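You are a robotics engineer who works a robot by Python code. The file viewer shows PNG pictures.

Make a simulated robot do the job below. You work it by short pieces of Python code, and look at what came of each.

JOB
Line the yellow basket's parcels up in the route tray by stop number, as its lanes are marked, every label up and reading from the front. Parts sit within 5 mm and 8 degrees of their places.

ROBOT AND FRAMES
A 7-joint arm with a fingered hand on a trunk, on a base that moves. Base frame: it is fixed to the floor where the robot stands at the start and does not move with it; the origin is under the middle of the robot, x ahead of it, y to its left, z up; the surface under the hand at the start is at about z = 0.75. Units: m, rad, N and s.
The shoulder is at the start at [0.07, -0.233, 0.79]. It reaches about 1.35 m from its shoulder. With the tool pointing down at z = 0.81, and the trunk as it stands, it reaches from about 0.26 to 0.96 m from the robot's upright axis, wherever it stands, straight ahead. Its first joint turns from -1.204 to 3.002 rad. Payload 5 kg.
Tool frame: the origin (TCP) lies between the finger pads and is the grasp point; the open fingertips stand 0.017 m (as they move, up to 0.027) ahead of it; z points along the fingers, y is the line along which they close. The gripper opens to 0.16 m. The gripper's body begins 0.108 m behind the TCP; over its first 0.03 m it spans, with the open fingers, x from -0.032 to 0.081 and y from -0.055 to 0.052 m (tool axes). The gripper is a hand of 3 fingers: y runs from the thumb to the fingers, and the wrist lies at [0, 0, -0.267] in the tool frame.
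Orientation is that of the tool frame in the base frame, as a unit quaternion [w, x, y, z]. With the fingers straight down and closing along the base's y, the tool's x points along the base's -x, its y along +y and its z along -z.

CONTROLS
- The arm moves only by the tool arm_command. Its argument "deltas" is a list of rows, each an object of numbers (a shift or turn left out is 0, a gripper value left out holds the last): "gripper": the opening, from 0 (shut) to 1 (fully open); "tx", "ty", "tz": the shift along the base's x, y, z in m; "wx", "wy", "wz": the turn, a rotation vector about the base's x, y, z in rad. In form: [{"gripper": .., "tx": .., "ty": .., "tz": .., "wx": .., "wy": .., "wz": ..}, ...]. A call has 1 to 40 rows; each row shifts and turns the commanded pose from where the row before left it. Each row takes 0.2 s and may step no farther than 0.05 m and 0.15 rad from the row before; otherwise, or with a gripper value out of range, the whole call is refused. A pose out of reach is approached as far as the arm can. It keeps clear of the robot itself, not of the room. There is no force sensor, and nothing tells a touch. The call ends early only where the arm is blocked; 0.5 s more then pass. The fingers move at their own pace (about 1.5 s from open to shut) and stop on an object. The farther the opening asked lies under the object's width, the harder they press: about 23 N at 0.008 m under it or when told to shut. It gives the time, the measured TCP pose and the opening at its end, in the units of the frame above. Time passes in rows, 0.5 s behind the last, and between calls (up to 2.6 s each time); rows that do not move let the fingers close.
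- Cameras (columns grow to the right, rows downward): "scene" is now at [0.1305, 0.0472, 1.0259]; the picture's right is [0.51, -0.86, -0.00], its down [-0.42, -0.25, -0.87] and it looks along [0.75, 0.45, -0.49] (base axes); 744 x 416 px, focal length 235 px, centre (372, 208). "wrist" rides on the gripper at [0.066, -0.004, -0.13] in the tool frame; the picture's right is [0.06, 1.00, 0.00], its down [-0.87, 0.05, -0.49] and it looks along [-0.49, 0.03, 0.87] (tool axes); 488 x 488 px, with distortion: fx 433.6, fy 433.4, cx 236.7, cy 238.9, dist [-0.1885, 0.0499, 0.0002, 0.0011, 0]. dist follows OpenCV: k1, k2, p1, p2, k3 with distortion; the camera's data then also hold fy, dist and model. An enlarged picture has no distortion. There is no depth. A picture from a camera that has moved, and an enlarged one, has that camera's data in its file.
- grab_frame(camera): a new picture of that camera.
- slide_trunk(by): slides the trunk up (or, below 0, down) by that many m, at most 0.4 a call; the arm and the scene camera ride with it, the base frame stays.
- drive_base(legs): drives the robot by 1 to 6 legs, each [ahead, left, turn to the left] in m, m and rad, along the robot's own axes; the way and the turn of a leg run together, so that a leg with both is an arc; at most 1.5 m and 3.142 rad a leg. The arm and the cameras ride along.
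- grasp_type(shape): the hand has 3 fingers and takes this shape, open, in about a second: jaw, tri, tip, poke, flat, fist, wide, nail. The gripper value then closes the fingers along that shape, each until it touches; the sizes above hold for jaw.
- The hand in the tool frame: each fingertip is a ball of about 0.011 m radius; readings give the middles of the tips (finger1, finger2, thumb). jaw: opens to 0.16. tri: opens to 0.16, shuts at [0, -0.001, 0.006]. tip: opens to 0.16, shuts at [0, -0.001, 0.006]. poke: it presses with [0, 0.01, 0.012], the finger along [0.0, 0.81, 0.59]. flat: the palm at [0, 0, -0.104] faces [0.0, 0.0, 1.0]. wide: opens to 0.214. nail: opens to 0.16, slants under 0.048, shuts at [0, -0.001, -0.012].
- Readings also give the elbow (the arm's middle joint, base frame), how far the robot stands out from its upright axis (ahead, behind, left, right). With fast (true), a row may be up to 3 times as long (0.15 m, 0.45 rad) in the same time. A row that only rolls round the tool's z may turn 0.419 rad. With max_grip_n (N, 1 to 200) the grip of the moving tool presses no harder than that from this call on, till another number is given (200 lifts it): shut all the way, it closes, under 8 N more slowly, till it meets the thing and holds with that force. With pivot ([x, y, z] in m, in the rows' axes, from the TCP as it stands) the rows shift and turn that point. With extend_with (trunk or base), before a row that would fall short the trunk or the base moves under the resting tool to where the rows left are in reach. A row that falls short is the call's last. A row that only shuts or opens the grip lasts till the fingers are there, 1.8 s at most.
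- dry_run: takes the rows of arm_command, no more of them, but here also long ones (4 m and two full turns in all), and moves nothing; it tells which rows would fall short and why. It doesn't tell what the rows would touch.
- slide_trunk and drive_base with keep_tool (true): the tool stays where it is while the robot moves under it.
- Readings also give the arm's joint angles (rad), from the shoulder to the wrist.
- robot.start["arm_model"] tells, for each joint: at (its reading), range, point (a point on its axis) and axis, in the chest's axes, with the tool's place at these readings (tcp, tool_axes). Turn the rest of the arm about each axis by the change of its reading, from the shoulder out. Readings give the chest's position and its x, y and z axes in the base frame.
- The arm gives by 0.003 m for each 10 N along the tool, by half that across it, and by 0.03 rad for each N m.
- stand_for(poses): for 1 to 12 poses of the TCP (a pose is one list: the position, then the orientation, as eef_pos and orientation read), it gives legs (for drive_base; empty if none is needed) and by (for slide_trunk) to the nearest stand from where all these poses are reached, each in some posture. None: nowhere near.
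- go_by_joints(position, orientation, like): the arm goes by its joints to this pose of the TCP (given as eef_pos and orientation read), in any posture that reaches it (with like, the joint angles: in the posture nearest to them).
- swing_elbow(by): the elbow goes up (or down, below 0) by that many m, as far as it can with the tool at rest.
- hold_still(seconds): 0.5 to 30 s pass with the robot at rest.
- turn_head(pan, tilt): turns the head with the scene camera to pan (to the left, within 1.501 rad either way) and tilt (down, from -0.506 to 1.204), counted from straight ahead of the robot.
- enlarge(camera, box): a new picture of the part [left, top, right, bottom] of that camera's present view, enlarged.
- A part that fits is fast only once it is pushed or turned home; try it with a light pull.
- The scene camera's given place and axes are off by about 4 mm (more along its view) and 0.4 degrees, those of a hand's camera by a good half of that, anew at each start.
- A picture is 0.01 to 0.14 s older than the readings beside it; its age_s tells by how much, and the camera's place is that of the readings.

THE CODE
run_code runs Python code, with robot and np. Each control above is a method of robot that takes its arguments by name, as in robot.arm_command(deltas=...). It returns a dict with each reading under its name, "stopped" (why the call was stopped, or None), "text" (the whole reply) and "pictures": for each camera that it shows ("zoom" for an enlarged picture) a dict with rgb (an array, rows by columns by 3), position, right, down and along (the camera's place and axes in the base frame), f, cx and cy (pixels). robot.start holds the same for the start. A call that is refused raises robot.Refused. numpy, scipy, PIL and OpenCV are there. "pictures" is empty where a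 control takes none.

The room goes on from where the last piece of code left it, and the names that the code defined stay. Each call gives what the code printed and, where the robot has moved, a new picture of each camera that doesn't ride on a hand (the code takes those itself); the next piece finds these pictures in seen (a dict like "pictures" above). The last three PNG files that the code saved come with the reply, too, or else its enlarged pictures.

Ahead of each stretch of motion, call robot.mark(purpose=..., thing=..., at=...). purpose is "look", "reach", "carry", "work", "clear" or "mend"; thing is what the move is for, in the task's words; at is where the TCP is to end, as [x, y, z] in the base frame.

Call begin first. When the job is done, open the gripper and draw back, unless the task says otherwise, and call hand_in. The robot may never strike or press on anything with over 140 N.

Request:
begin()

```text
The code runs in /workdir/runs/start0.
clock: 0.0
eef_pos: [0.3205, 0.3569, 1.0679]
orientation: [0.0, 0.0, 1.0, 0.002]
grip_width: 0.1599
shape: jaw
fingertips: [[0.0152, 0.0902, 0.0069], [-0.0144, 0.0904, 0.0067], [-0.0003, -0.0918, 0.0052]]
joint angles: [2.96, -0.237, -1.689, 1.326, -1.461, 1.417, 1.564]
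elbow: [0.1703, -0.0637, 1.3186]
trunk travel left (down, up): [-0.18, 0.76]
robot x, y, heading: [-0.0045, 0.0039, 0.005]
stands out: [0.364, 0.28, 0.46, 0.317]
chest position: [0.0018, -0.0002, 0.7894]
chest axes: [[1.0, 0.0, -0.0017], [0.0, 1.0, -0.0001], [0.0017, 0.0001, 1.0]]
head pan, tilt: [0.539, 0.513]
at 0 s; pictures: scene
```

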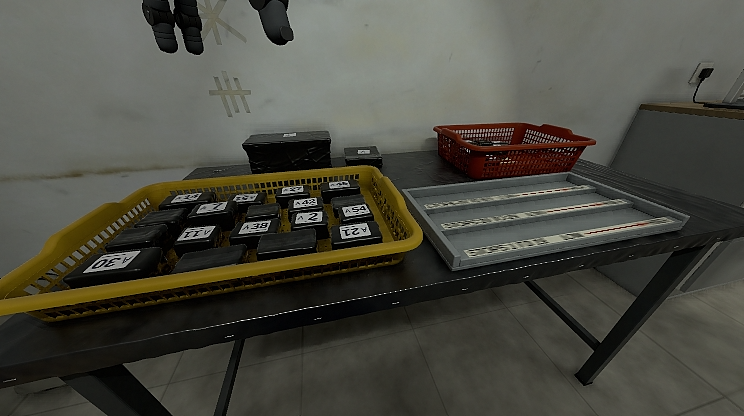

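```python
import json
print({k:(v if k!='pictures' else None) for k,v in robot.start.items()})
from PIL import Image
p=robot.start['pictures']['scene']
print({k:v for k,v in p.items() if k!='rgb'})
z1=robot.enlarge(camera='scene',box=[40,150,240,310])
z2=robot.enlarge(camera='scene',box=[220,150,420,310])
z3=robot.enlarge(camera='scene',box=[400,150,700,290])
print({k:v for k,v in z1['pictures']['zoom'].items() if k!='rgb'}, z1['pictures']['zoom']['rgb'].shape)
```

```text
{'stopped': None, 'text': 'clock: 0.0\neef_pos: [0.3205, 0.3569, 1.0679]\norientation: [0.0, 0.0, 1.0, 0.002]\ngrip_width: 0.1599\nshape: jaw\nfingertips: [[0.0152, 0.0902, 0.0069], [-0.0144, 0.0904, 0.0067], [-0.0003, -0.0918, 0.0052]]\njoint angles: [2.96, -0.237, -1.689, 1.326, -1.461, 1.417, 1.564]\nelbow: [0.1703, -0.0637, 1.3186]\ntrunk travel left (down, up): [-0.18, 0.76]\nrobot x, y, heading: [-0.0045, 0.0039, 0.005]\nstands out: [0.364, 0.28, 0.46, 0.317]\nchest position: [0.0018, -0.0002, 0.7894]\nchest axes: [[1.0, 0.0, -0.0017], [0.0, 1.0, -0.0001], [0.0017, 0.0001, 1.0]]\nhead pan, tilt: [0.539, 0.513]', 'clock': 0.0, 'eef_pos': [0.3205, 0.3569, 1.0679], 'orientation': [0.0, 0.0, 1.0, 0.002], 'grip_width': 0.1599, 'shape': 'jaw', 'fingertips': [[0.0152, 0.0902, 0.0069], [-0.0144, 0.0904, 0.0067], [-0.0003, -0.0918, 0.0052]], 'joint angles': [2.96, -0.237, -1.689, 1.326, -1.461, 1.417, 1.564], 'elbow': [0.1703, -0.0637, 1.3186], 'trunk travel left (down, up)': [-0.18, 0.76], 'robot x, y, heading': [-0.0045, 0.0039, 0.005], 'stands out': [0.364, 0.28, 0.46, 0.317], 'chest position': [0.0018, -0.0002, 0.7894], 'chest axes': [[1.0, 0.0, -0.0017], [0.0, 1.0, -0.0001], [0.0017, 0.0001, 1.0]], 'head pan, tilt': [0.539, 0.513], 'pictures': None, 'arm_model': {'at': [2.96095, -0.23736, -1.69018,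 1.32558, -1.46032, 1.41773, 1.56382], 'range': [[-1.15192, 2.96706], [-0.40143, 2.56563], [-2.56563, 2.56563], [0.03491, 2.51327], [-1.46608, 1.46608], [-2.00713, 2.00713], [-3.00197, 3.00197]], 'point': [[0.0686, -0.1453, 0.0006], [0.0686, -0.2333, 0.0006], [0.0978, -0.1937, 0.1618], [0.1687, -0.0649, 0.5283], [0.2233, 0.3562, 0.5608], [0.3164, 0.3557, 0.5467], [0.3166, 0.356, 0.4917]], 'axis': [[0.0, -1.0, -0.0001], [0.984, 0.0, -0.178], [0.173, 0.2351, 0.9564], [-0.982, 0.1158, 0.1492], [0.1495, -0.0062, 0.9887], [0.0065, 1.0, 0.0053], [0.003, 0.0052, -1.0]], 'slides': [False, False, False, False, False, False, False], 'tcp': [0.3172, 0.3571, 0.28], 'tool_axes': [[-1.0, -0.0005, -0.003], [-0.0005, 1.0, 0.0052], [0.003, 0.0052, -1.0]]}}
{'position': array([0.1305, 0.0472, 1.0259]), 'right': array([ 5.131e-01, -8.583e-01, -8.000e-04]), 'down': array([-0.4226, -0.2518, -0.8706]), 'along': array([ 0.7471,  0.4471, -0.492 ]), 'f': 234.6, 'cx': 372.0, 'cy': 208.0, 'age_s': 0.046}
{'position': array([0.1305, 0.0472, 1.0259]), 'right': array([ 5.131e-01, -8.583e-01, -8.000e-04]), 'down': array([-0.4226, -0.2518, -0.8706]), 'along': array([ 0.7471,  0.4471, -0.492 ]), 'f': 610.0, 'cx': 967.2, 'cy': 150.8, 'age_s': 0.046} (416, 744, 3)
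at 0 s; pictures: 002_zoom.png, 003_zoom.png, 004_zoom.png
```

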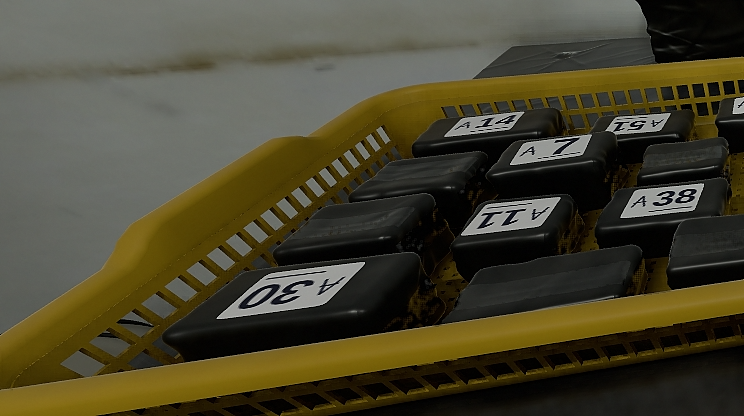

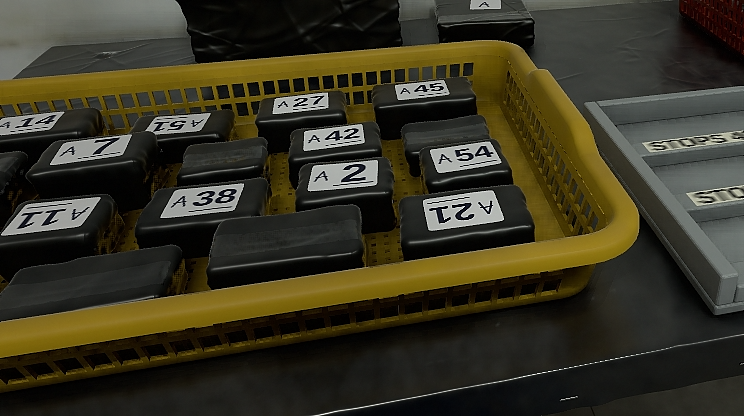

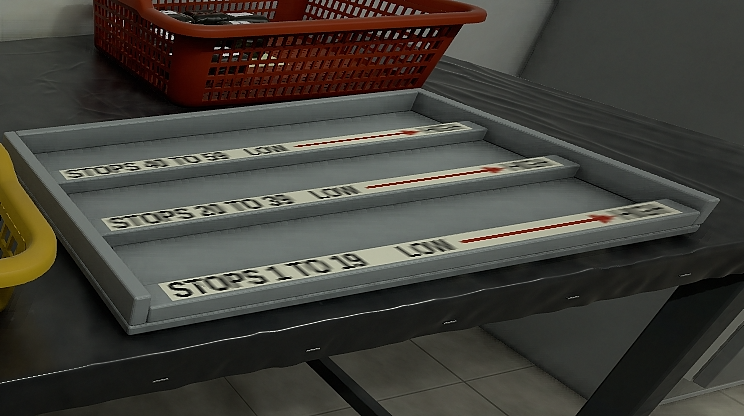

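```python
w=robot.grab_frame(camera='wrist')
p=w['pictures']['wrist']
print({k:v for k,v in p.items() if k!='rgb'})
Image.fromarray(p['rgb']).resize((976,976),Image.LANCZOS).save('w0.png')
z1=robot.enlarge(camera='scene',box=[230,110,400,200])
Image.fromarray(z1['pictures']['zoom']['rgb']).save('z1.png')
z2=robot.enlarge(camera='scene',box=[420,100,620,200])
Image.fromarray(z2['pictures']['zoom']['rgb']).save('z2.png')
```

```text
{'position': array([0.2555, 0.3518, 1.1961]), 'right': array([-0.0635,  0.998 ,  0.0046]), 'down': array([0.8685, 0.0529, 0.4928]), 'along': array([ 0.4915,  0.0353, -0.8702]), 'f': 433.6, 'cx': 236.7, 'cy': 238.9, 'fy': 433.4, 'dist': array([-0.1885,  0.0499,  0.0002,  0.0011,  0.    ]), 'model': 'radial', 'age_s': 0.05}
at 0 s; pictures: w0.png, z1.png, z2.png
```

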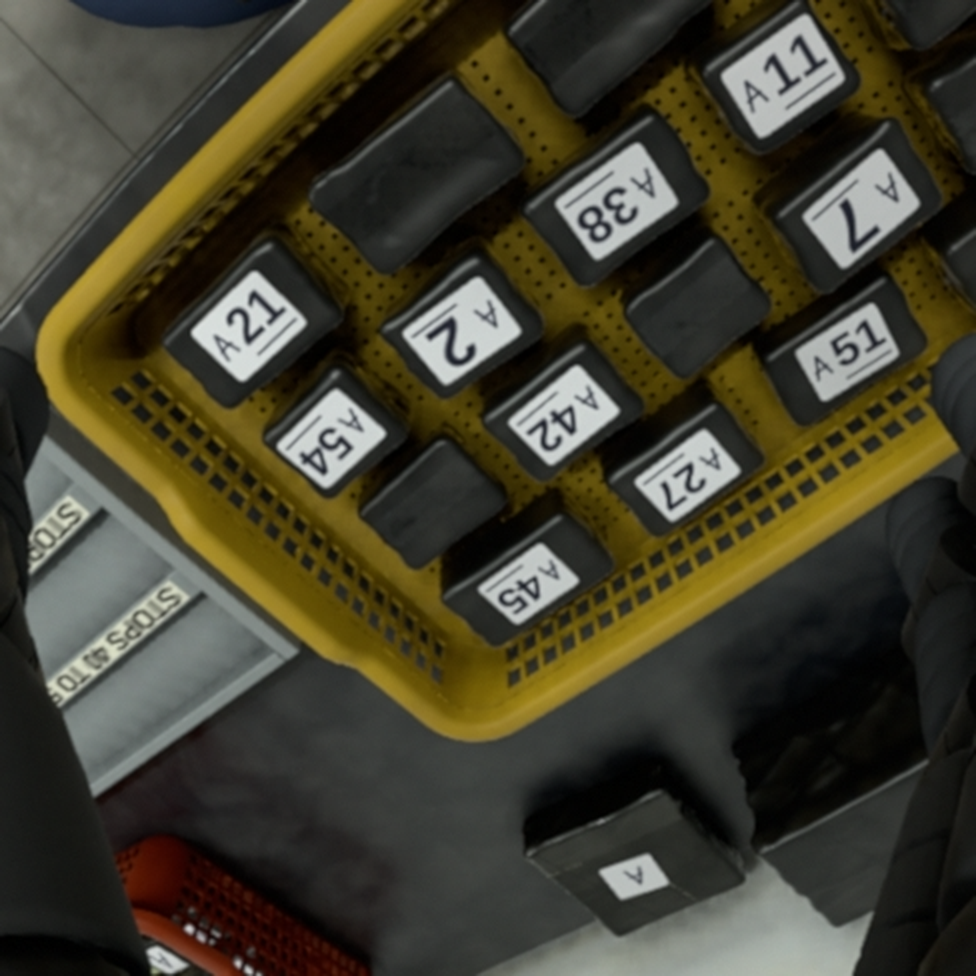

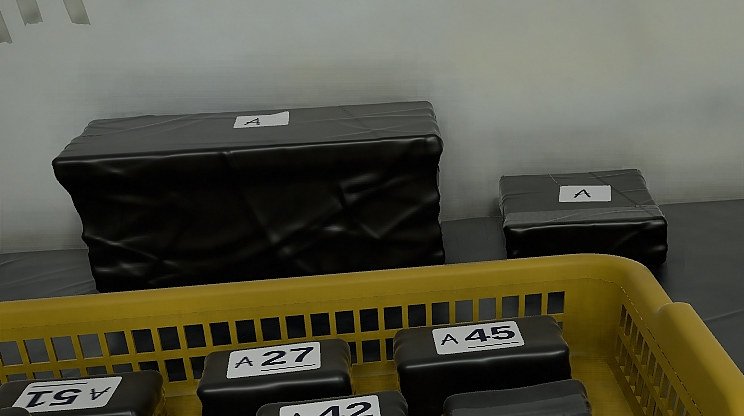

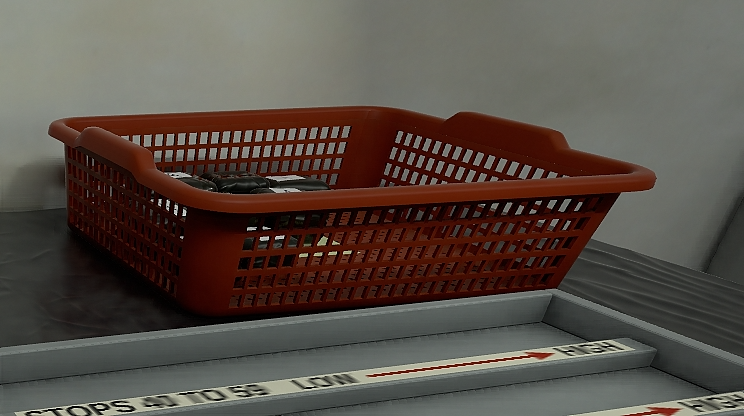

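```python
import cv2
from scipy.spatial.transform import Rotation as Rot
from scipy.optimize import least_squares
np.set_printoptions(precision=4,suppress=True,linewidth=160)
def camR(p):
    R=np.array([p['right'],p['down'],p['along']],float).T
    U,_,Vt=np.linalg.svd(R); return U@Vt
def ray(p,uv):
    uv=np.atleast_2d(np.array(uv,float))
    K=np.array([[p['f'],0,p['cx']],[0,p.get('fy',p['f']),p['cy']],[0,0,1]])
    d=p.get('dist',None)
    if d is not None:
        n=cv2.undistortPointsIter(uv.reshape(-1,1,2),K,np.array(d,float),None,None,(3,50,1e-9)).reshape(-1,2)
    else:
        n=(uv-K[:2,2])/np.array([K[0,0],K[1,1]])
    v=np.c_[n,np.ones(len(n))]@camR(p).T
    return v/np.linalg.norm(v,axis=1,keepdims=True)
def onz(p,uv,z):
    r=ray(p,uv); o=np.array(p['position'])
    t=(z-o[2])/r[:,2]
    return o+r*t[:,None]
def proj(p,X):
    X=np.atleast_2d(np.array(X,float))
    c=(X-np.array(p['position']))@camR(p)
    x=c[:,0]/c[:,2]; y=c[:,1]/c[:,2]
    d=p.get('dist',None)
    if d is not None:
        k1,k2,p1,p2,k3=d; r2=x*x+y*y
        s=1+k1*r2+k2*r2*r2+k3*r2**3
        x,y=x*s+2*p1*x*y+p2*(r2+2*x*x), y*s+p1*(r2+2*y*y)+2*p2*x*y
    return np.c_[p['f']*x+p['cx'],p.get('fy',p['f'])*y+p['cy']]
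def tri(obs):
    A=np.zeros((3,3));b=np.zeros(3);L=[]
    for p,uv in obs:
        r=ray(p,uv)[0];o=np.array(p['position']);M=np.eye(3)-np.outer(r,r);A+=M;b+=M@o;L.append((M,o))
    X=np.linalg.solve(A,b)
    return X,[float(np.linalg.norm(M@(X-o))) for M,o in L]
S0=robot.start['pictures']['scene']; W0=p
zb=robot.enlarge(camera='scene',box=[220,150,420,310])['pictures']['zoom']
for n,a,b in [('21',(462,209),(248,325)),('2',(343,174),(461,331)),('45',(422,90),(529,579)),('27',(300,103),(688,473)),('38',(203,199),(616,200)),('54',(465,156),(332,432))]:
    print(n,tri([(zb,a),(W0,(b[0]/2-.25,b[1]/2-.25))]))
print('table edge',onz(S0,[(0,372),(230,322),(525,268),(744,228),(200,167),(440,150),(580,158)],0.75))
print('tray',onz(S0,[(453,270),(683,228),(402,190),(568,172)],0.76))
print('basket',onz(S0,[(420,243),(376,167),(140,187),(0,305)],0.82))
```

```text
21 (array([0.4062, 0.2491, 0.7876]), [0.0012127884362115266, 0.0012127884362115])
2 (array([0.4046, 0.3566, 0.783 ]), [0.00021340231327908568, 0.00021340231327900616])
45 (array([0.5588, 0.4039, 0.7817]), [0.0029209427024644323, 0.002920942702464535])
27 (array([0.4806, 0.4868, 0.7804]), [0.0009341939327251655, 0.0009341939327252241])
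38 (array([0.3344, 0.4273, 0.7768]), [0.00038355009011448724, 0.00038355009011432467])
54 (array([0.4663, 0.2897, 0.7862]), [0.003064716740507655, 0.003064716740507626])
table edge [[ 0.0396  0.4568  0.75  ]
 [ 0.2002  0.3019  0.75  ]
 [ 0.5061 -0.0211  0.75  ]
 [ 0.8718 -0.4076  0.75  ]
 [ 0.4922  0.9585  0.75  ]
 [ 1.127   0.3068  0.75  ]
 [ 1.2912 -0.1866  0.75  ]]
tray [[ 0.4296  0.0782  0.76  ]
 [ 0.7826 -0.2867  0.76  ]
 [ 0.6589  0.2702  0.76  ]
 [ 1.0493 -0.1242  0.76  ]]
basket [[0.3917 0.1246 0.82  ]
 [0.6332 0.3359 0.82  ]
 [0.2688 0.7041 0.82  ]
 [0.0721 0.4596 0.82  ]]
at 0 s; pictures: 008_zoom.png
```

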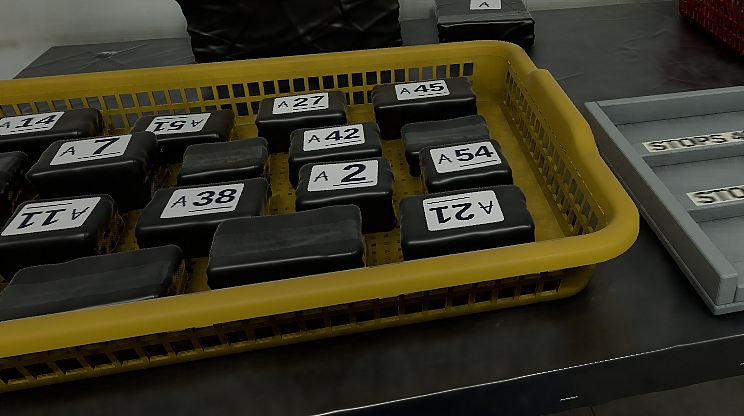

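```python
AM=robot.start['arm_model']
q_at=np.array(AM['at']);QR=np.array(AM['range']);JP=np.array(AM['point']);JA=np.array(AM['axis']);JA/=np.linalg.norm(JA,axis=1,keepdims=True)
T0=np.eye(4);T0[:3,:3]=np.array(AM['tool_axes']).T;U,_,Vt=np.linalg.svd(T0[:3,:3]);T0[:3,:3]=U@Vt;T0[:3,3]=AM['tcp']
def rod(a,t):
    K=np.array([[0,-a[2],a[1]],[a[2],0,-a[0]],[-a[1],a[0],0]]);return np.eye(3)+np.sin(t)*K+(1-np.cos(t))*K@K
def fk(q,full=False):
    R=np.eye(3);t=np.zeros(3);P=[];A=[]
    for i in range(7):
        P.append(R@JP[i]+t);A.append(R@JA[i])
        Ri=rod(JA[i],q[i]-q_at[i]);ti=JP[i]-Ri@JP[i]
        t=R@ti+t;R=R@Ri
    p=R@T0[:3,3]+t;Rt=R@T0[:3,:3]
    if full:return p,Rt,np.array(P),np.array(A)
    return p,Rt
print(fk(np.zeros(7),True))
print(np.array(AM['tool_axes']))
print(robot.stand_for.__doc__)
print([m for m in dir(robot) if not m.startswith('_')])
```

```text
(array([ 0.0708, -0.233 , -1.3461]), array([[-0.0001,  1.    ,  0.0017],
       [ 1.    ,  0.0001,  0.0003],
       [ 0.0003,  0.0017, -1.    ]]), array([[ 0.0686, -0.1453,  0.0006],
       [ 0.0686, -0.2333,  0.0006],
       [ 0.0688, -0.2333, -0.168 ],
       [ 0.1072, -0.2332, -0.561 ],
       [ 0.0702, -0.2331, -0.9852],
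       [ 0.0704, -0.2331, -1.0794],
       [ 0.0705, -0.2331, -1.1344]]), array([[ 0.    , -1.    , -0.0001],
       [-1.    , -0.    , -0.0017],
       [ 0.0017,  0.0002, -1.    ],
       [ 0.0001, -1.    , -0.0002],
       [-1.    , -0.    , -0.0017],
       [ 0.    , -1.    , -0.0003],
       [ 0.0017,  0.0003, -1.    ]]))
[[-1.     -0.0005 -0.003 ]
 [-0.0005  1.      0.0052]
 [ 0.003   0.0052 -1.    ]]
None
['Refused', 'start']
at 0 s; pictures: none, as the robot has not moved
```

```python
import time
def jac(q):
    p,R,P,A=fk(q,True)
    return p,R,P,A,np.r_[np.cross(A,p-P).T,A.T]
MID=QR.mean(1);HALF=(QR[:,1]-QR[:,0])/2
def ik(pc,Rc,q0,it=60,null=0.3):
    q=np.array(q0,float)
    for k in range(it):
        p,R,P,A,J=jac(q)
        e=np.r_[pc-p,Rot.from_matrix(Rc@R.T).as_rotvec()]
        n=np.linalg.norm(e); 
        if n>0.3:e*=0.3/n
        Jp=J.T@np.linalg.inv(J@J.T+1e-4*np.eye(6))
        s=(q-MID)/HALF
        g=-(s**5)*null*(1 if k<it-8 else 0)
        dq=Jp@e+(np.eye(7)-Jp@J)@g
        q=np.clip(q+np.clip(dq,-.3,.3),QR[:,0],QR[:,1])
    p,R,P,A=fk(q,True)
    err=np.linalg.norm(pc-p)+0.2*np.linalg.norm(Rot.from_matrix(Rc@R.T).as_rotvec())
    return q,err,P
TH=np.radians(43.7)
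def Rz(a):return rod([0,0,1],a)
Uh=np.array([np.sin(TH),-np.cos(TH),0]);Vh=np.array([np.cos(TH),np.sin(TH),0])
def W(u,v,z):return u*Uh+v*Vh+np.array([0,0,z])
Rdown=np.diag([-1.,1,-1])
pts=[(-0.22,0.43),(-0.22,0.65),(0.12,0.43),(0.12,0.65),(0.3,0.41),(0.3,0.62),(0.73,0.41),(0.73,0.62)]
for head,bu,bv in [(0,0,0),(TH,0,0),(TH,0,-0.1),(TH,0.15,-0.05)]:
  for cz in [0.79,0.95,1.1,1.25,1.4]:
    out=[]
    for u,v in pts:
        Rb=Rz(head);ob=W(bu,bv,cz)
        pc=Rb.T@(W(u,v,0.78)-ob);Rc=Rb.T@Rz(TH-np.pi/2)@Rdown
        q,err,P=ik(pc,Rc,q_at-np.array([.3,-.3,0,0,-.2,0,0]),it=50)
        m=np.minimum(q-QR[:,0],QR[:,1]-q)[:6]
        out.append('%.2f/j%d/%.2f%s'%(m.min(),m.argmin()+1,P[3,2]+cz,'!' if err>.003 else ''))
    print('%.2f %.2f %.2f %.2f'%(head,bu,bv,cz),' '.join(out))
```

```text
0.00 0.00 0.00 0.79 0.00/j2/1.17! 0.00/j2/1.22! 0.27/j5/1.20 0.17/j2/1.18 0.25/j5/1.20 0.24/j5/1.18 0.10/j5/1.16 0.12/j5/1.12
0.00 0.00 0.00 0.95 0.00/j2/1.23! 0.00/j2/1.28! 0.25/j5/1.25! 0.16/j2/1.23 0.29/j4/1.27 0.26/j5/1.24 0.15/j5/1.21 0.16/j5/1.19
0.00 0.00 0.00 1.10 0.00/j2/1.19! 0.00/j2/1.26! 0.24/j5/1.27! 0.14/j2/1.26 0.28/j4/1.30 0.26/j5/1.27 0.19/j5/1.25 0.20/j5/1.23
0.00 0.00 0.00 1.25 0.00/j2/1.13! 0.00/j2/1.18! 0.23/j5/1.28 0.12/j2/1.26 0.27/j5/1.30 0.24/j5/1.28 0.23/j5/1.28 0.22/j5/1.26
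0.00 0.00 0.00 1.40 0.00/j2/1.12! 0.00/j2/1.14! 0.18/j5/1.26 0.13/j2/1.26 0.24/j5/1.28 0.23/j5/1.28 0.28/j5/1.30 0.24/j5/1.28
0.76 0.00 0.00 0.79 0.00/j5/1.12! 0.00/j5/1.13! 0.11/j4/1.15! 0.12/j5/1.17 0.00/j5/1.10! 0.02/j5/1.14 0.00/j1/0.91! 0.00/j3/1.08!
0.76 0.00 0.00 0.95 0.06/j5/1.18! 0.00/j5/1.15! 0.00/j4/1.26! 0.17/j5/1.22 0.00/j4/1.16! 0.08/j5/1.19 0.31/j2/1.29 0.00/j3/1.12!
0.76 0.00 0.00 1.10 0.06/j5/1.20! 0.00/j5/1.17! 0.00/j4/1.31! 0.18/j5/1.25! 0.00/j4/1.23! 0.13/j5/1.23 0.45/j4/1.35 0.00/j5/1.15!
0.76 0.00 0.00 1.25 0.00/j5/1.19! 0.00/j5/1.19! 0.05/j4/1.29! 0.20/j5/1.27 0.00/j4/1.25! 0.18/j5/1.26 0.32/j5/1.32 0.12/j5/1.23
0.76 0.00 0.00 1.40 0.00/j5/1.16! 0.11/j5/1.23 0.13/j5/1.23! 0.21/j5/1.27 0.20/j4/1.26 0.24/j5/1.28 0.54/j5/1.40 0.32/j5/1.32
0.76 0.00 -0.10 0.79 0.00/j5/1.12! 0.10/j5/1.14 0.09/j5/1.15! 0.11/j5/1.16 0.00/j5/1.12 0.04/j5/1.15 0.00/j5/0.95! 0.00/j3/1.10!
0.76 0.00 -0.10 0.95 0.00/j5/1.16! 0.11/j5/1.19 0.16/j5/1.22! 0.16/j5/1.21 0.06/j5/1.18 0.10/j5/1.20 0.00/j5/0.98! 0.00/j5/1.15!
0.76 0.00 -0.10 1.10 0.00/j5/1.18! 0.11/j5/1.21! 0.16/j4/1.26! 0.18/j5/1.25 0.09/j4/1.23 0.14/j5/1.24 0.00/j5/1.11! 0.00/j5/1.18
0.76 0.00 -0.10 1.25 0.00/j5/1.17! 0.12/j5/1.24 0.16/j5/1.25! 0.19/j5/1.27 0.17/j5/1.26 0.19/j5/1.26 0.13/j5/1.24 0.14/j5/1.24
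0.76 0.00 -0.10 1.40 0.00/j5/1.17! 0.12/j5/1.24 0.20/j5/1.26 0.21/j5/1.28 0.23/j5/1.27 0.24/j5/1.29 0.40/j5/1.35 0.30/j5/1.31
0.76 0.15 -0.05 0.79 0.00/j5/1.11! 0.05/j2/1.12 0.06/j5/1.15! 0.14/j5/1.17 0.10/j5/1.15! 0.11/j5/1.16 0.00/j5/0.96! 0.00/j3/1.12!
0.76 0.15 -0.05 0.95 0.00/j5/1.14! 0.03/j5/1.16! 0.19/j5/1.23! 0.12/j5/1.20! 0.01/j4/1.25! 0.16/j5/1.22 0.00/j5/0.99! 0.00/j5/1.15!
0.76 0.15 -0.05 1.10 0.00/j5/1.15! 0.02/j5/1.18! 0.19/j4/1.26! 0.13/j5/1.23! 0.00/j4/1.30! 0.19/j5/1.25 0.00/j5/1.11! 0.00/j5/1.18
0.76 0.15 -0.05 1.25 0.00/j5/1.16! 0.07/j5/1.21 0.11/j5/1.24! 0.17/j5/1.26 0.09/j4/1.27! 0.20/j5/1.27 0.12/j5/1.24 0.14/j5/1.24
0.76 0.15 -0.05 1.40 0.00/j5/1.16! 0.06/j5/1.21 0.00/j5/1.19! 0.17/j5/1.26 0.17/j5/1.25! 0.21/j5/1.28 0.39/j5/1.34 0.29/j5/1.31
at 0 s; pictures: none, as the robot has not moved
```

```python
SH=JP[1].copy()
def newton(pc,Rc,q,it=25,tol=1e-5):
    q=np.array(q,float)
    for k in range(it):
        p,R,P,A,J=jac(q)
        e=np.r_[pc-p,Rot.from_matrix(Rc@R.T).as_rotvec()]
        n=np.linalg.norm(e)
        if n<tol:return q,True,J,P
        dq=J.T@np.linalg.solve(J@J.T+1e-5*np.eye(6),e)
        m=np.abs(dq).max()
        if m>0.4:dq*=0.4/m
        q=q+dq
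    return q,False,J,P
def wrap(q):return (q-MID+np.pi)%(2*np.pi)-np.pi+MID
def margin(q,n=6):
    q=wrap(q);return np.minimum(q-QR[:,0],QR[:,1]-q)[:n]
def swivel(P):
    s=P[1];w=P[4];e=P[3];a=(w-s)/np.linalg.norm(w-s);d=e-s;d-=a*(a@d)
    up=np.array([0,0,1.])-a*a[2];up/=np.linalg.norm(up);rt=np.cross(a,up)
    return np.degrees(np.arctan2(d@rt,d@up))  # 0 up, 90 out to the right, 180 down
rng=np.random.default_rng(0)
def manifold(pc,Rc,seeds=6):
    sols=[]
    for s in range(seeds):
        q0=MID+HALF*rng.uniform(-.7,.7,7)
        q,ok,J,P=newton(pc,Rc,q0,it=40)
        if not ok:continue
        if sols and min(np.abs((np.array([x[0] for x in sols])-q+np.pi)%(2*np.pi)-np.pi).max(1))<0.15:continue
        if not(0<wrap(q)[3]<2.8):continue
        qs=q.copy();nprev=None
        for k in range(160):
            n=np.linalg.svd(J)[2][-1]
            if nprev is not None and n@nprev<0:n=-n
            nprev=n
            q,ok,J,P=newton(pc,Rc,q+0.12*n,it=6,tol=1e-4)
            if not ok:break
            sols.append((wrap(q),margin(q).min(),swivel(P),P[3].copy()))
            if k>8 and np.abs((q-qs+np.pi)%(2*np.pi)-np.pi).max()<0.08:break
    return sols
t0=time.time()
for head,bu,bv in [(0,0,0)]:
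  for cz in [0.79,1.15,1.5]:
    for u,v in pts:
        Rb=Rz(head);ob=W(bu,bv,cz)
        pc=Rb.T@(W(u,v,0.78)-ob);Rc=Rb.T@Rz(TH-np.pi/2)@Rdown
        s=manifold(pc,Rc,10)
        good=[x for x in s if x[1]>0.03]
        sw=sorted(set(int(round(x[2]%360/10)*10) for x in good))
        b=max(s,key=lambda x:x[1]) if s else None
        print(head,cz,(u,v),sw, None if b is None else (round(b[1],2),round(b[2]),round(b[3][2]+cz,2)))
print(time.time()-t0)
```

```text
0 0.79 (-0.22, 0.43) [20] (np.float64(0.03), 16, np.float64(1.29))
0 0.79 (-0.22, 0.65) [] (np.float64(-0.24), 8, np.float64(1.2))
0 0.79 (0.12, 0.43) [10, 20, 30, 40, 50, 60, 70] (np.float64(0.44), 44, np.float64(1.25))
0 0.79 (0.12, 0.65) [0, 10, 20, 30, 40, 50, 60] (np.float64(0.17), 47, np.float64(1.17))
0 0.79 (0.3, 0.41) [20, 30, 40, 50, 60] (np.float64(0.41), 48, np.float64(1.24))
0 0.79 (0.3, 0.62) [0, 10, 20, 30, 40, 50, 60] (np.float64(0.37), 39, np.float64(1.21))
0 0.79 (0.73, 0.41) [40, 50, 60, 320] (np.float64(0.19), 49, np.float64(1.18))
0 0.79 (0.73, 0.62) [] (np.float64(0.01), -40, np.float64(1.1))
0 1.15 (-0.22, 0.43) [] (np.float64(-0.31), 91, np.float64(1.14))
0 1.15 (-0.22, 0.65) [] (np.float64(-0.32), 155, np.float64(0.82))
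0 1.15 (0.12, 0.43) [30, 40, 50, 60, 70, 80] (np.float64(0.27), 66, np.float64(1.31))
0 1.15 (0.12, 0.65) [40, 50, 60, 70, 80] (np.float64(0.13), 69, np.float64(1.26))
0 1.15 (0.3, 0.41) [20, 30, 40, 50, 60, 70, 80] (np.float64(0.29), 64, np.float64(1.32))
0 1.15 (0.3, 0.62) [20, 30, 40, 50, 60, 70, 80] (np.float64(0.36), 57, np.float64(1.33))
0 1.15 (0.73, 0.41) [50, 60, 70, 80] (np.float64(0.33), 62, np.float64(1.3))
0 1.15 (0.73, 0.62) [30, 40, 50, 60, 70, 80] (np.float64(0.33), 55, np.float64(1.28))
0 1.5 (-0.22, 0.43) [150, 160, 170, 180, 190, 200] (np.float64(0.14), 177, np.float64(0.97))
0 1.5 (-0.22, 0.65) [] (np.float64(-0.19), -180, np.float64(1.07))
0 1.5 (0.12, 0.43) [50, 60, 70, 80, 90, 100, 150, 160, 170, 180, 190, 200, 210] (np.float64(0.27), 81, np.float64(1.31))
0 1.5 (0.12, 0.65) [70, 80, 90, 100, 110, 160, 170, 180, 190] (np.float64(0.13), 98, np.float64(1.25))
0 1.5 (0.3, 0.41) [50, 60, 70, 80, 90, 100, 150, 160, 170, 180, 190, 200, 210] (np.float64(0.4), 71, np.float64(1.36))
0 1.5 (0.3, 0.62) [40, 50, 60, 70, 80, 90, 100, 110, 160, 170, 180, 190, 200] (np.float64(0.34), 80, np.float64(1.32))
0 1.5 (0.73, 0.41) [40, 50, 60, 70, 80, 90, 100, 110, 160, 170, 180, 190, 200, 320] (np.float64(0.49), 65, np.float64(1.39))
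0 1.5 (0.73, 0.62) [40, 50, 60, 70, 80, 90, 100, 110, 120, 130, 140, 150, 160, 170, 180, 190, 200, 210, 220, 230, 240, 310, 320] (np.float64(0.44), 64, np.float64(1.34))
25.25220251083374
at 0 s; pictures: none, as the robot has not moved
```

```python
R00=np.array([[0,1,0],[1,0,0],[0,0,-1.]])
S_=np.array([0.0686,-0.2333,0.0006]);EW=np.array([0.037,0,0.4242]);SE=np.array([-0.0386,0,0.5616])
def Rv(ax,t):
    t=np.asarray(t,float);c,s=np.cos(t),np.sin(t);R=np.zeros(t.shape+(3,3));i=ax;j=(ax+1)%3;k=(ax+2)%3
    R[...,i,i]=1;R[...,j,j]=c;R[...,k,k]=c;R[...,j,k]=-s;R[...,k,j]=s;return R
G7=np.linspace(-np.pi,np.pi,90,endpoint=False);G6=np.linspace(-2.1,2.1,71)
lA=np.linalg.norm(EW);lB=np.linalg.norm(SE);aA=np.arctan2(EW[0],EW[2]);aB=np.arctan2(SE[0],SE[2])
def _res(pc,Rc,q6,q7):
    R5=(Rc@R00.T)@Rv(2,q7)@Rv(1,q6)
    W5=pc-0.2667*Rc[:,2]+0.0942*R5[...,:,2]
    d=S_-W5;s5=np.einsum('...ji,...j->...i',R5,d);D2=(d*d).sum(-1)
    c=(D2-lA*lA-lB*lB)/(2*lA*lB);ok=np.abs(c)<1
    q4=np.arccos(np.clip(c,-1,1))+aA-aB
    sx=EW[0]+lB*np.sin(aB+q4);sz=EW[2]+lB*np.cos(aB+q4)
    return sx-s5[...,0],ok,R5,s5,q4,sz,W5
def allik(pc,Rc):
    q7,q6=np.meshgrid(G7,G6,indexing='ij')
    r,ok,*_=_res(pc,Rc,q6,q7)
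    m=(r[:,:-1]*r[:,1:]<0)&ok[:,:-1]&ok[:,1:];i,j=np.nonzero(m)
    a6=G6[j]+(G6[1]-G6[0])*r[i,j]/(r[i,j]-r[i,j+1]);a7=G7[i]
    r2=np.roll(r,-1,0);m=(r*r2<0)&ok&np.roll(ok,-1,0);i,j=np.nonzero(m)
    a6=np.r_[a6,G6[j]];a7=np.r_[a7,G7[i]+(G7[1]-G7[0])*r[i,j]/(r[i,j]-r2[i,j])]
    if len(a6)==0:return np.zeros((0,7)),np.zeros((0,3)),np.zeros(0)
    r,ok,R5,s5,q4,sz,W5=_res(pc,Rc,a6,a7)
    sg=np.sign(sz);q5=np.arctan2(-s5[:,1]*sg,s5[:,2]*sg)
    R4=R5@Rv(0,q5);R3=R4@Rv(1,q4);E=W5+R4@EW
    e=-Rot.from_matrix(R3).as_euler('YXZ')
    e2=np.c_[e[:,0]+np.pi,np.pi-e[:,1],e[:,2]+np.pi]
    Q=np.r_[np.c_[e,q4,q5,a6,a7],np.c_[e2,q4,q5,a6,a7]];Q=(Q-MID+np.pi)%(2*np.pi)-np.pi+MID
    E=np.r_[E,E];W5=np.r_[W5,W5]
    a=W5-S_;a/=np.linalg.norm(a,axis=1,keepdims=True);d=E-S_;d-=a*(a*d).sum(1)[:,None]
    up=np.array([0,0,1.])-a*a[:,2:];up/=np.linalg.norm(up,axis=1,keepdims=True);rt=np.cross(a,up)
    return Q,E,np.degrees(np.arctan2((d*rt).sum(1),(d*up).sum(1)))%360
def marg(Q):return np.minimum(Q-QR[:,0],QR[:,1]-Q)[:,:6].min(1)
p_,R_=fk(q_at);Q,E,sw=allik(p_,R_);k=np.abs(Q-q_at).max(1).argmin();print(Q[k],q_at,E[k],sw[k])
def best(u,v,z,Rw,head,bu,bv,cz,lo=0,hi=125):
    Rb=Rz(head);Q,E,sw=allik(Rb.T@(W(u,v,z)-W(bu,bv,cz)),Rb.T@Rw)
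    if len(Q)==0:return -1,0
    m=marg(Q);g=(sw>=lo)&(sw<=hi)
    if not g.any():return -1,0
    gg=g&(m>0.02)
    return m[g].max(),(np.ptp(sw[gg]) if gg.any() else 0)
t0=time.time();res=[]
for hd in [15,25,35,44,55]:
  for bu in [-0.1,0,0.1]:
   for bv in [-0.1,0]:
    for cz in [0.79,1.0,1.19,1.35,1.5]:
        r=[best(u,v,0.78,Rdown,np.radians(hd),bu,bv,cz) for u,v in pts]
        r2=[best(u,v,0.78,Rdown,np.radians(hd),bu,bv,cz,135,240) for u,v in pts]
        res.append((min(x[0] for x in r),min(x[1] for x in r),min(x[0] for x in r2),hd,bu,bv,cz))
res.sort(reverse=True)
for r in res[:20]:print(np.round(r,2))
res.sort(key=lambda r:-r[2]);print()
for r in res[:6]:print(np.round(r,2))
print(time.time()-t0)
```

```text
[ 2.9596 -0.2409 -1.6865  1.3177 -1.4916  1.4147  1.5359] [ 2.9609 -0.2374 -1.6902  1.3256 -1.4603  1.4177  1.5638] [ 0.17   -0.0623  0.5274] 11.945450141911767
[ 0.42 48.14  0.15 55.   -0.1  -0.1   1.5 ]
[ 0.42 42.3   0.16 44.   -0.1  -0.1   1.5 ]
[ 0.39 43.1   0.16 55.    0.   -0.1   1.5 ]
[ 0.38 46.94  0.15 44.   -0.1   0.    1.5 ]
[ 0.34 45.73  0.16 55.    0.1  -0.1   1.5 ]
[ 0.33 43.54  0.15 35.   -0.1   0.    1.5 ]
[ 0.33 37.58  0.15 55.   -0.1   0.    1.5 ]
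[ 0.32 30.58 -0.71 44.   -0.1  -0.1   1.35]
[ 0.32 45.01  0.15 55.    0.    0.    1.5 ]
[ 0.31 32.5  -0.51 35.   -0.1  -0.1   1.35]
[ 0.3  40.18  0.16 44.    0.    0.    1.5 ]
[ 0.29 52.61  0.14 44.    0.   -0.1   1.5 ]
[ 0.29 19.18 -0.74 44.    0.   -0.1   1.35]
[ 0.29 50.65  0.14 35.   -0.1  -0.1   1.5 ]
[ 0.29 44.25  0.15 55.    0.1   0.    1.5 ]
[ 0.24 32.35 -0.8  55.   -0.1  -0.1   1.35]
[ 0.21 30.23 -0.82 55.    0.   -0.1   1.35]
[ 0.21 23.32 -0.85 55.    0.1  -0.1   1.35]
[ 0.21 23.75 -0.81 35.   -0.1   0.    1.35]
[ 0.21  6.05 -0.83 35.   -0.1  -0.1   1.  ]

[ 0.39 43.1   0.16 55.    0.   -0.1   1.5 ]
[ 0.34 45.73  0.16 55.    0.1  -0.1   1.5 ]
[ 0.3  40.18  0.16 44.    0.    0.    1.5 ]
[ 0.42 42.3   0.16 44.   -0.1  -0.1   1.5 ]
[ 0.33 43.54  0.15 35.   -0.1   0.    1.5 ]
[ 0.33 37.58  0.15 55.   -0.1   0.    1.5 ]
16.052714109420776
at 0 s; pictures: none, as the robot has not moved
```

```python
def UV(X):X=np.atleast_2d(X);return np.c_[X@Uh,X@Vh,X[:,2]]
print('legs',UV(onz(S0,[(585,382),(215,415)],0.0)))
print('edge',UV(onz(S0,[(0,372),(230,322),(525,268),(744,228),(200,167),(440,150),(580,158)],0.75)))
print('tray',UV(onz(S0,[(453,270),(683,228)],0.75)),UV(onz(S0,[(402,190),(568,172)],0.775)))
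print('red',UV(onz(S0,[(475,181),(570,171),(440,155)],0.75)))
print('basket',UV(onz(S0,[(420,243),(376,167),(140,187),(0,305)],0.82)))
Rv0=Rz(TH)@Rdown@Rz(0)   # closing along -u
RV=Rz(TH-np.pi/2)@Rdown  # closing along v
def tiltR(a):return rod(Vh,np.radians(a))@RV
print(tiltR(45)[:,2]@Uh)
bp=[(-0.22,0.5),(-0.22,0.58),(-0.1,0.42),(0.0,0.42),(-0.05,0.56),(0.12,0.56)]
tp=[(0.3,0.41),(0.3,0.62),(0.5,0.41),(0.5,0.62),(0.73,0.41),(0.73,0.62)]
for hd,bu,bv,cz in [(44,-0.1,-0.1,1.5),(44,0,-0.05,1.5),(44,-0.05,-0.05,1.45),(44,-0.1,0,1.5),(35,-0.1,0,1.5),(55,0,-0.1,1.5)]:
    print(hd,bu,bv,cz)
    for a in [-60,-45,-30,0,30,45,60]:
        print('  ',a,' '.join('%5.2f'%best(u,v,0.78,tiltR(a),np.radians(hd),bu,bv,cz,0,150)[0] for u,v in bp+tp))
ST={}
for i,b in enumerate([[40,160,200,300],[150,160,310,280],[270,160,430,270],[390,160,560,280],[530,160,700,260]]):
    ST[i]=robot.enlarge(camera='scene',box=b)['pictures']['zoom']
```

```text
legs [[ 0.9542  0.3899  0.    ]
 [-0.3973  0.5948  0.    ]]
edge [[-0.3029  0.3443  0.75  ]
 [-0.0799  0.3533  0.75  ]
 [ 0.3649  0.3513  0.75  ]
 [ 0.897   0.3487  0.75  ]
 [-0.3529  1.0181  0.75  ]
 [ 0.5568  1.0267  0.75  ]
 [ 1.027   0.8046  0.75  ]]
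tray [[0.2472 0.3735 0.75  ]
 [0.774  0.3768 0.75  ]] [[0.2484 0.6328 0.775 ]
 [0.7719 0.642  0.775 ]]
red [[0.5019 0.6946 0.75  ]
 [0.8583 0.6994 0.75  ]
 [0.5232 0.9607 0.75  ]]
basket [[ 0.1805  0.3693  0.82  ]
 [ 0.1946  0.6898  0.82  ]
 [-0.3234  0.6808  0.82  ]
 [-0.2825  0.3697  0.82  ]]
-0.7071067811865475
44 -0.1 -0.1 1.5
   -60 -1.00 -1.00 -0.17 -0.11 -0.18 -0.11 -0.09 -0.01  0.10  0.21  0.48  0.63
   -45 -0.13 -0.17  0.01  0.02  0.02  0.02  0.02  0.09  0.25  0.30  0.63  0.70
   -30  0.08  0.06  0.16  0.16  0.15  0.17  0.16  0.23  0.33  0.35  0.59  0.69
   0  0.42  0.46  0.40  0.40  0.46  0.47  0.52  0.52  0.60  0.54  0.64  0.54
   30  0.76  0.75  0.60  0.58  0.75  0.73  0.72  0.71  0.72  0.65  0.57 -1.00
   45  0.83  0.87  0.66  0.66  0.90  0.88  0.85  0.76  0.75  0.63  0.39 -1.00
   60  0.91  0.95  0.76  0.77  1.01  0.97  0.93  0.83  0.76  0.50 -1.00 -1.00
44 0 -0.05 1.5
   -60 -1.00 -0.16 -0.27 -0.16 -0.27 -0.13 -0.13 -0.08 -0.07  0.05  0.29  0.35
   -45 -0.28 -0.46 -0.09  0.01 -0.03  0.02 -0.01  0.07  0.11  0.16  0.44  0.48
   -30 -0.05 -0.04  0.08  0.15  0.16  0.16  0.11  0.18  0.24  0.26  0.47  0.50
   0  0.32  0.33  0.38  0.40  0.43  0.44  0.44  0.50  0.52  0.51  0.65  0.58
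   30  0.73  0.70  0.58  0.52  0.77  0.74  0.56  0.75  0.77  0.71  0.71  0.55
   45  0.82  0.80  0.62  0.58  0.82  0.81  0.68  0.86  0.91  0.76  0.68  0.39
   60  0.88  0.84  0.70  0.69  0.91  0.92  0.82  0.95  0.91  0.79  0.52 -1.00
44 -0.05 -0.05 1.45
   -60 -0.43 -1.00 -0.22 -0.11 -0.17 -0.12 -0.11 -0.09 -0.05  0.04  0.33  0.37
   -45 -0.18 -0.20 -0.05  0.04  0.02  0.05 -0.03  0.02  0.11  0.15  0.45  0.46
   -30  0.01  0.01  0.13  0.14  0.18  0.15  0.11  0.17  0.21  0.26  0.43  0.45
   0  0.38  0.40  0.36  0.37  0.44  0.45  0.37  0.46  0.43  0.45  0.57  0.52
   30  0.67  0.72  0.46  0.43  0.67  0.67  0.51  0.71  0.69  0.63  0.55  0.49
   45  0.70  0.83  0.51  0.49  0.72  0.75  0.64  0.83  0.79  0.70  0.52  0.31
   60  0.76  0.90  0.60  0.59  0.82  0.86  0.78  0.89  0.87  0.72  0.43 -1.00
44 -0.1 0 1.5
   -60 -0.31 -0.42 -0.15 -0.12 -0.14 -0.12 -0.14 -0.07  0.08  0.14  0.47  0.54
   -45 -0.11 -0.12  0.01  0.04  0.02  0.03 -0.03  0.04  0.26  0.26  0.66  0.64
   -30  0.06  0.07  0.15  0.13  0.14  0.16  0.15  0.21  0.38  0.32  0.63  0.62
   0  0.39  0.43  0.40  0.41  0.42  0.45  0.41  0.51  0.60  0.56  0.70  0.58
   30  0.64  0.76  0.45  0.44  0.65  0.67  0.59  0.74  0.78  0.70  0.66  0.42
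   45  0.67  0.79  0.51  0.52  0.71  0.77  0.72  0.79  0.82  0.72  0.56 -1.00
   60  0.76  0.88  0.62  0.64  0.82  0.90  0.88  0.90  0.84  0.68  0.26 -1.00
35 -0.1 0 1.5
   -60 -0.41 -1.00 -0.25 -0.13 -0.20 -0.14 -0.14 -0.08  0.07  0.15  0.45  0.55
   -45 -0.22 -0.23 -0.08  0.02 -0.02  0.03 -0.04  0.06  0.24  0.26  0.63  0.64
   -30 -0.04 -0.04  0.08  0.10  0.16  0.16  0.13  0.20  0.35  0.32  0.60  0.63
   0  0.33  0.34  0.39  0.39  0.44  0.47  0.44  0.51  0.51  0.54  0.60  0.56
   30  0.70  0.71  0.50  0.49  0.72  0.68  0.63  0.65  0.71  0.63  0.56  0.25
   45  0.73  0.83  0.57  0.56  0.78  0.81  0.76  0.76  0.73  0.64  0.39 -1.00
   60  0.82  0.88  0.67  0.69  0.89  0.89  0.88  0.83  0.70  0.54  0.22 -1.00
55 0 -0.1 1.5
   -60 -1.00 -1.00 -0.18 -0.12 -0.21 -0.10 -0.10 -0.06 -0.04  0.07  0.32  0.40
   -45 -0.13 -0.26  0.02  0.04  0.02  0.05  0.03  0.08  0.13  0.19  0.47  0.52
   -30  0.10  0.08  0.17  0.15  0.18  0.15  0.16  0.21  0.26  0.29  0.51  0.52
   0  0.44  0.45  0.44  0.41  0.48  0.48  0.46  0.54  0.59  0.55  0.40  0.61
   30  0.78  0.81  0.58  0.53  0.77  0.75  0.58  0.82  0.80  0.76  0.91  0.65
   45  0.82  0.95  0.62  0.59  0.83  0.83  0.70  0.88  0.95  0.85  0.89  0.40
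   60  0.88  1.01  0.71  0.70  0.92  0.95  0.85  1.04  1.01  0.81  0.49 -1.00
at 0 s; pictures: 011_zoom.png, 012_zoom.png, 013_zoom.png
```

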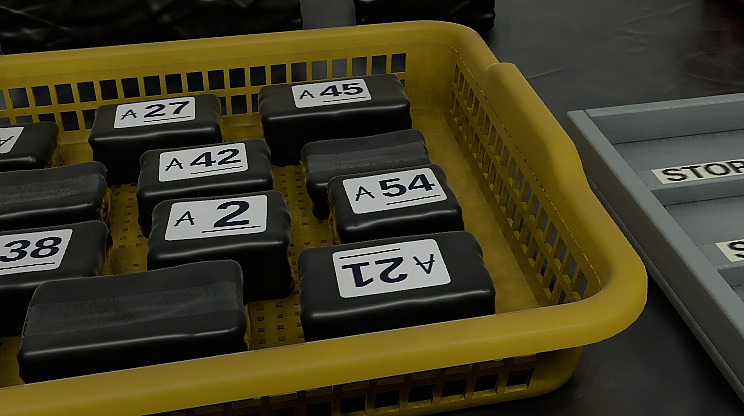

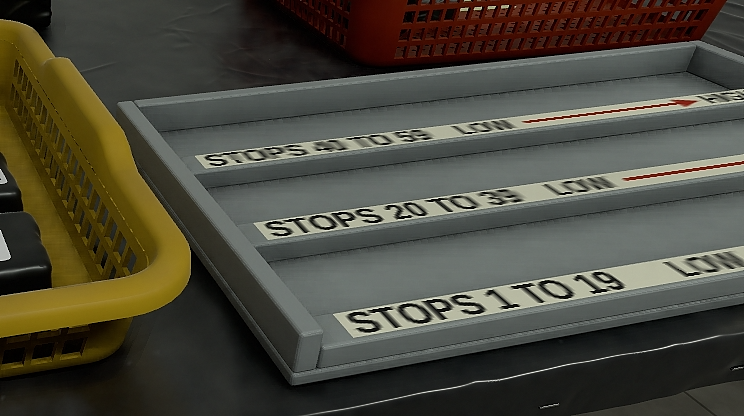

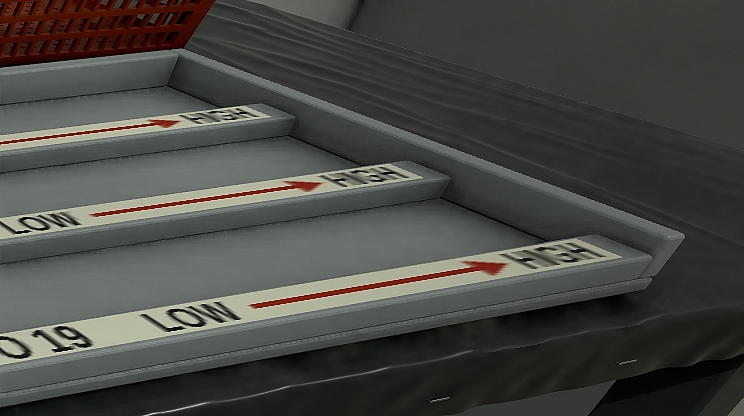

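```python
import pickle
WZ0={}
for i,b in enumerate([[60,0,300,240],[248,0,488,240],[110,120,350,360],[0,180,240,420]]):
    WZ0[i]=robot.enlarge(camera='wrist',box=b)['pictures']['zoom']
def show(r):
    print(r['stopped'],'|',r['eef_pos'],r['orientation'],'w',r['grip_width'],'q',r['joint angles'],'elb',r['elbow'],'base',r['robot x, y, heading'],'chest',r['chest position'],'t',r['clock'])
robot.mark(purpose='reach',thing="yellow basket's parcels (stance facing the table)",at=[0.3205,0.3569,1.0679])
r=robot.drive_base(legs=[[-0.047,0.036,float(TH)]],keep_tool=True);show(r)
print(r['text'])
```

```text
None | [0.3206, 0.3591, 1.0675] [-0.001, -0.004, 1.0, 0.003] w 0.16 q [2.939, 0.176, -2.075, 1.648, -1.471, 1.306, 1.84] elb [0.2954, -0.0874, 1.3314] base [-0.0487, 0.0191, 0.69] chest [-0.0475, 0.0168, 0.7872] t 6.2
clock: 6.2
eef_pos: [0.3206, 0.3591, 1.0675]
orientation: [-0.001, -0.004, 1.0, 0.003]
grip_width: 0.16
shape: jaw
fingertips: [[0.0142, 0.0895, 0.006], [-0.0144, 0.0898, 0.0062], [-0.0003, -0.0918, 0.0052]]
joint angles: [2.939, 0.176, -2.075, 1.648, -1.471, 1.306, 1.84]
elbow: [0.2954, -0.0874, 1.3314]
trunk travel left (down, up): [-0.179, 0.761]
robot x, y, heading: [-0.0487, 0.0191, 0.69]
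stands out: [0.587, 0.28, 0.28, 0.388]
chest position: [-0.0475, 0.0168, 0.7872]
chest axes: [[0.7722, 0.6354, -0.0023], [-0.6354, 0.7722, 0.002], [0.0031, -0.0001, 1.0]]
head pan, tilt: [0.539, 0.513]
cut short: leg 1
at 6 s; pictures: scene, 015_zoom.png, 016_zoom.png, 017_zoom.png
```

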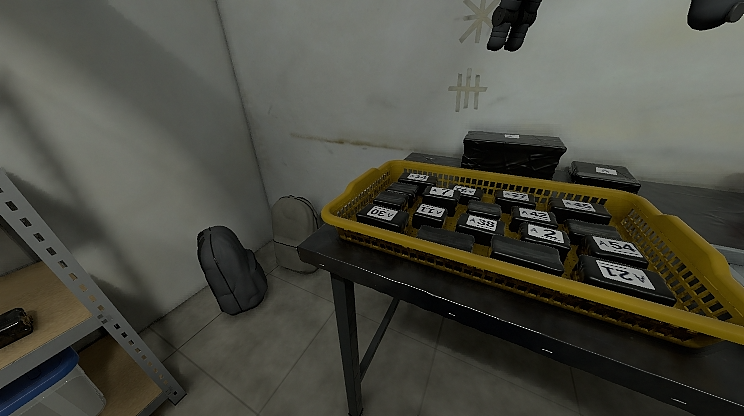

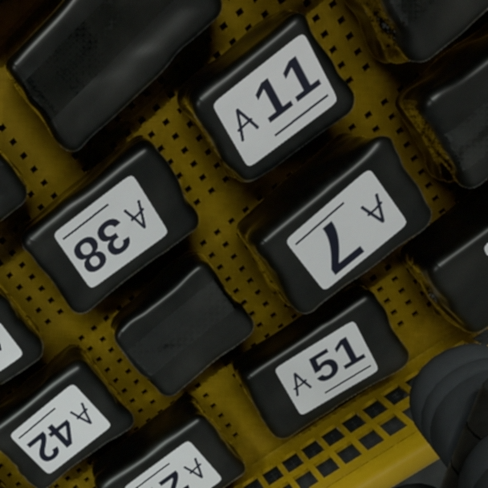

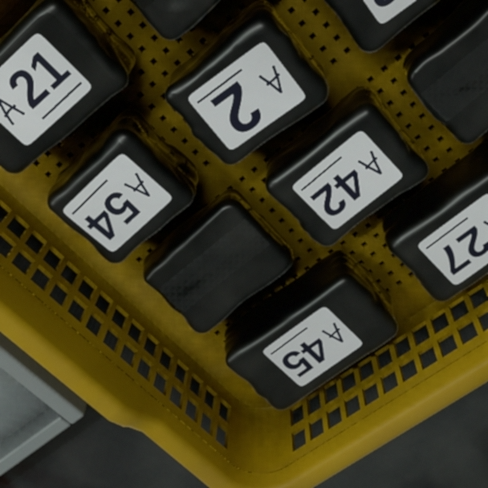

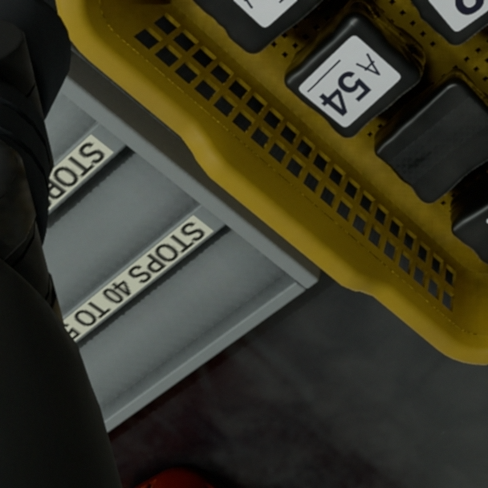

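```python
def zoom(box,cam='scene'):return robot.enlarge(camera=cam,box=[float(b) for b in box])['pictures']['zoom']
S1=seen['scene']
ST1={i:zoom(b) for i,b in enumerate([[345,155,475,245],[410,170,560,280],[540,185,700,320]])}
robot.mark(purpose='look',thing='yellow basket and route tray from above',at=[0.3206,0.3591,1.4675])
r=robot.turn_head(pan=0.073,tilt=1.05);show(r)
r=robot.slide_trunk(by=0.4);show(r)
```

```text
None | [0.3207, 0.3593, 1.0674] [-0.001, -0.004, 1.0, 0.003] w 0.16 q [2.939, 0.176, -2.075, 1.648, -1.471, 1.306, 1.84] elb [0.2954, -0.0874, 1.3314] base [-0.0486, 0.0191, 0.69] chest [-0.0474, 0.0168, 0.7872] t 7.6
None | [0.3203, 0.3586, 1.4669] [-0.001, -0.004, 1.0, 0.003] w 0.16 q [2.937, 0.176, -2.072, 1.649, -1.47, 1.304, 1.843] elb [0.2959, -0.0905, 1.7331] base [-0.0487, 0.0191, 0.69] chest [-0.0454, 0.0162, 1.1878] t 12.9
at 13 s; pictures: scene, 020_zoom.png, 021_zoom.png, 022_zoom.png
```

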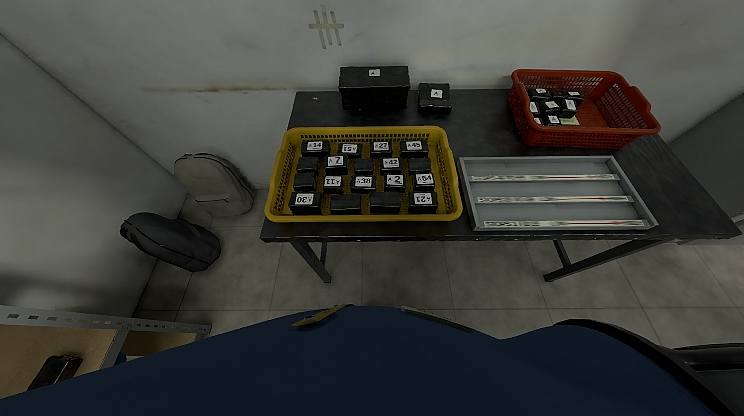

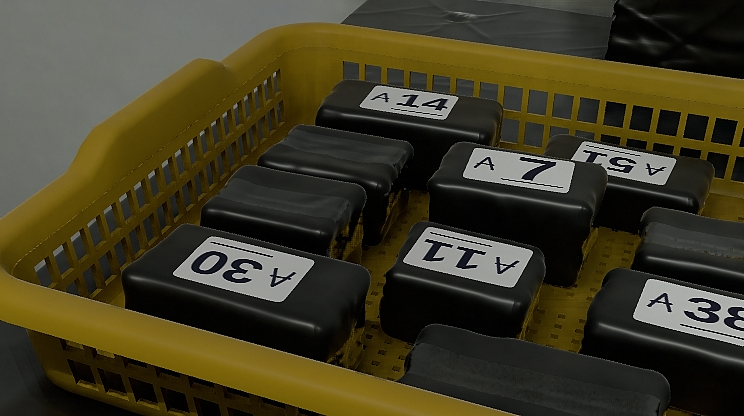

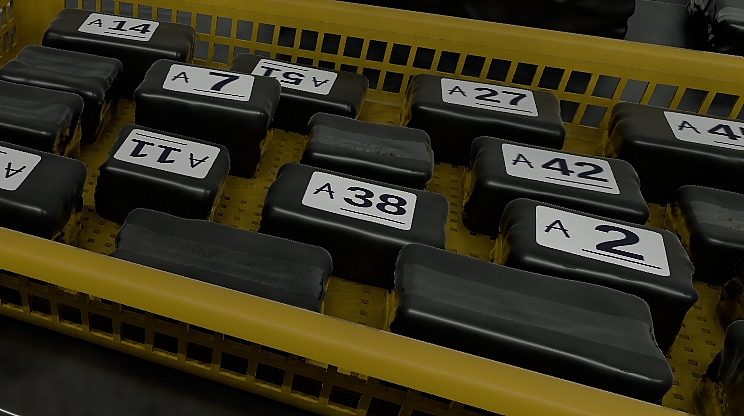

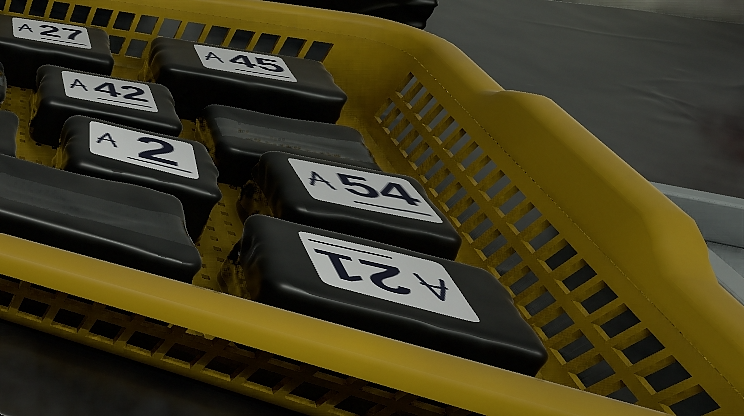

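```python
S2=seen['scene']
ST2={i:zoom(b) for i,b in enumerate([[255,115,475,235],[275,125,399,195],[350,125,474,195],[270,160,394,230],[345,160,469,230],[450,140,670,250],[450,150,574,235],[550,150,674,235]])}
def bright(a,g=0.6):return (255*(a/255.)**g).astype(np.uint8)
Image.fromarray(bright(ST2[0]['rgb'])).resize((1488,832),Image.LANCZOS).save('a.png')
Image.fromarray(bright(ST2[5]['rgb'])).resize((1488,832),Image.LANCZOS).save('b.png')
w=robot.grab_frame(camera='wrist')['pictures']['wrist'];W2=w
Image.fromarray(bright(w['rgb'])).resize((976,976),Image.LANCZOS).save('c.png')
```

```text
at 13 s; pictures: a.png, b.png, c.png
```

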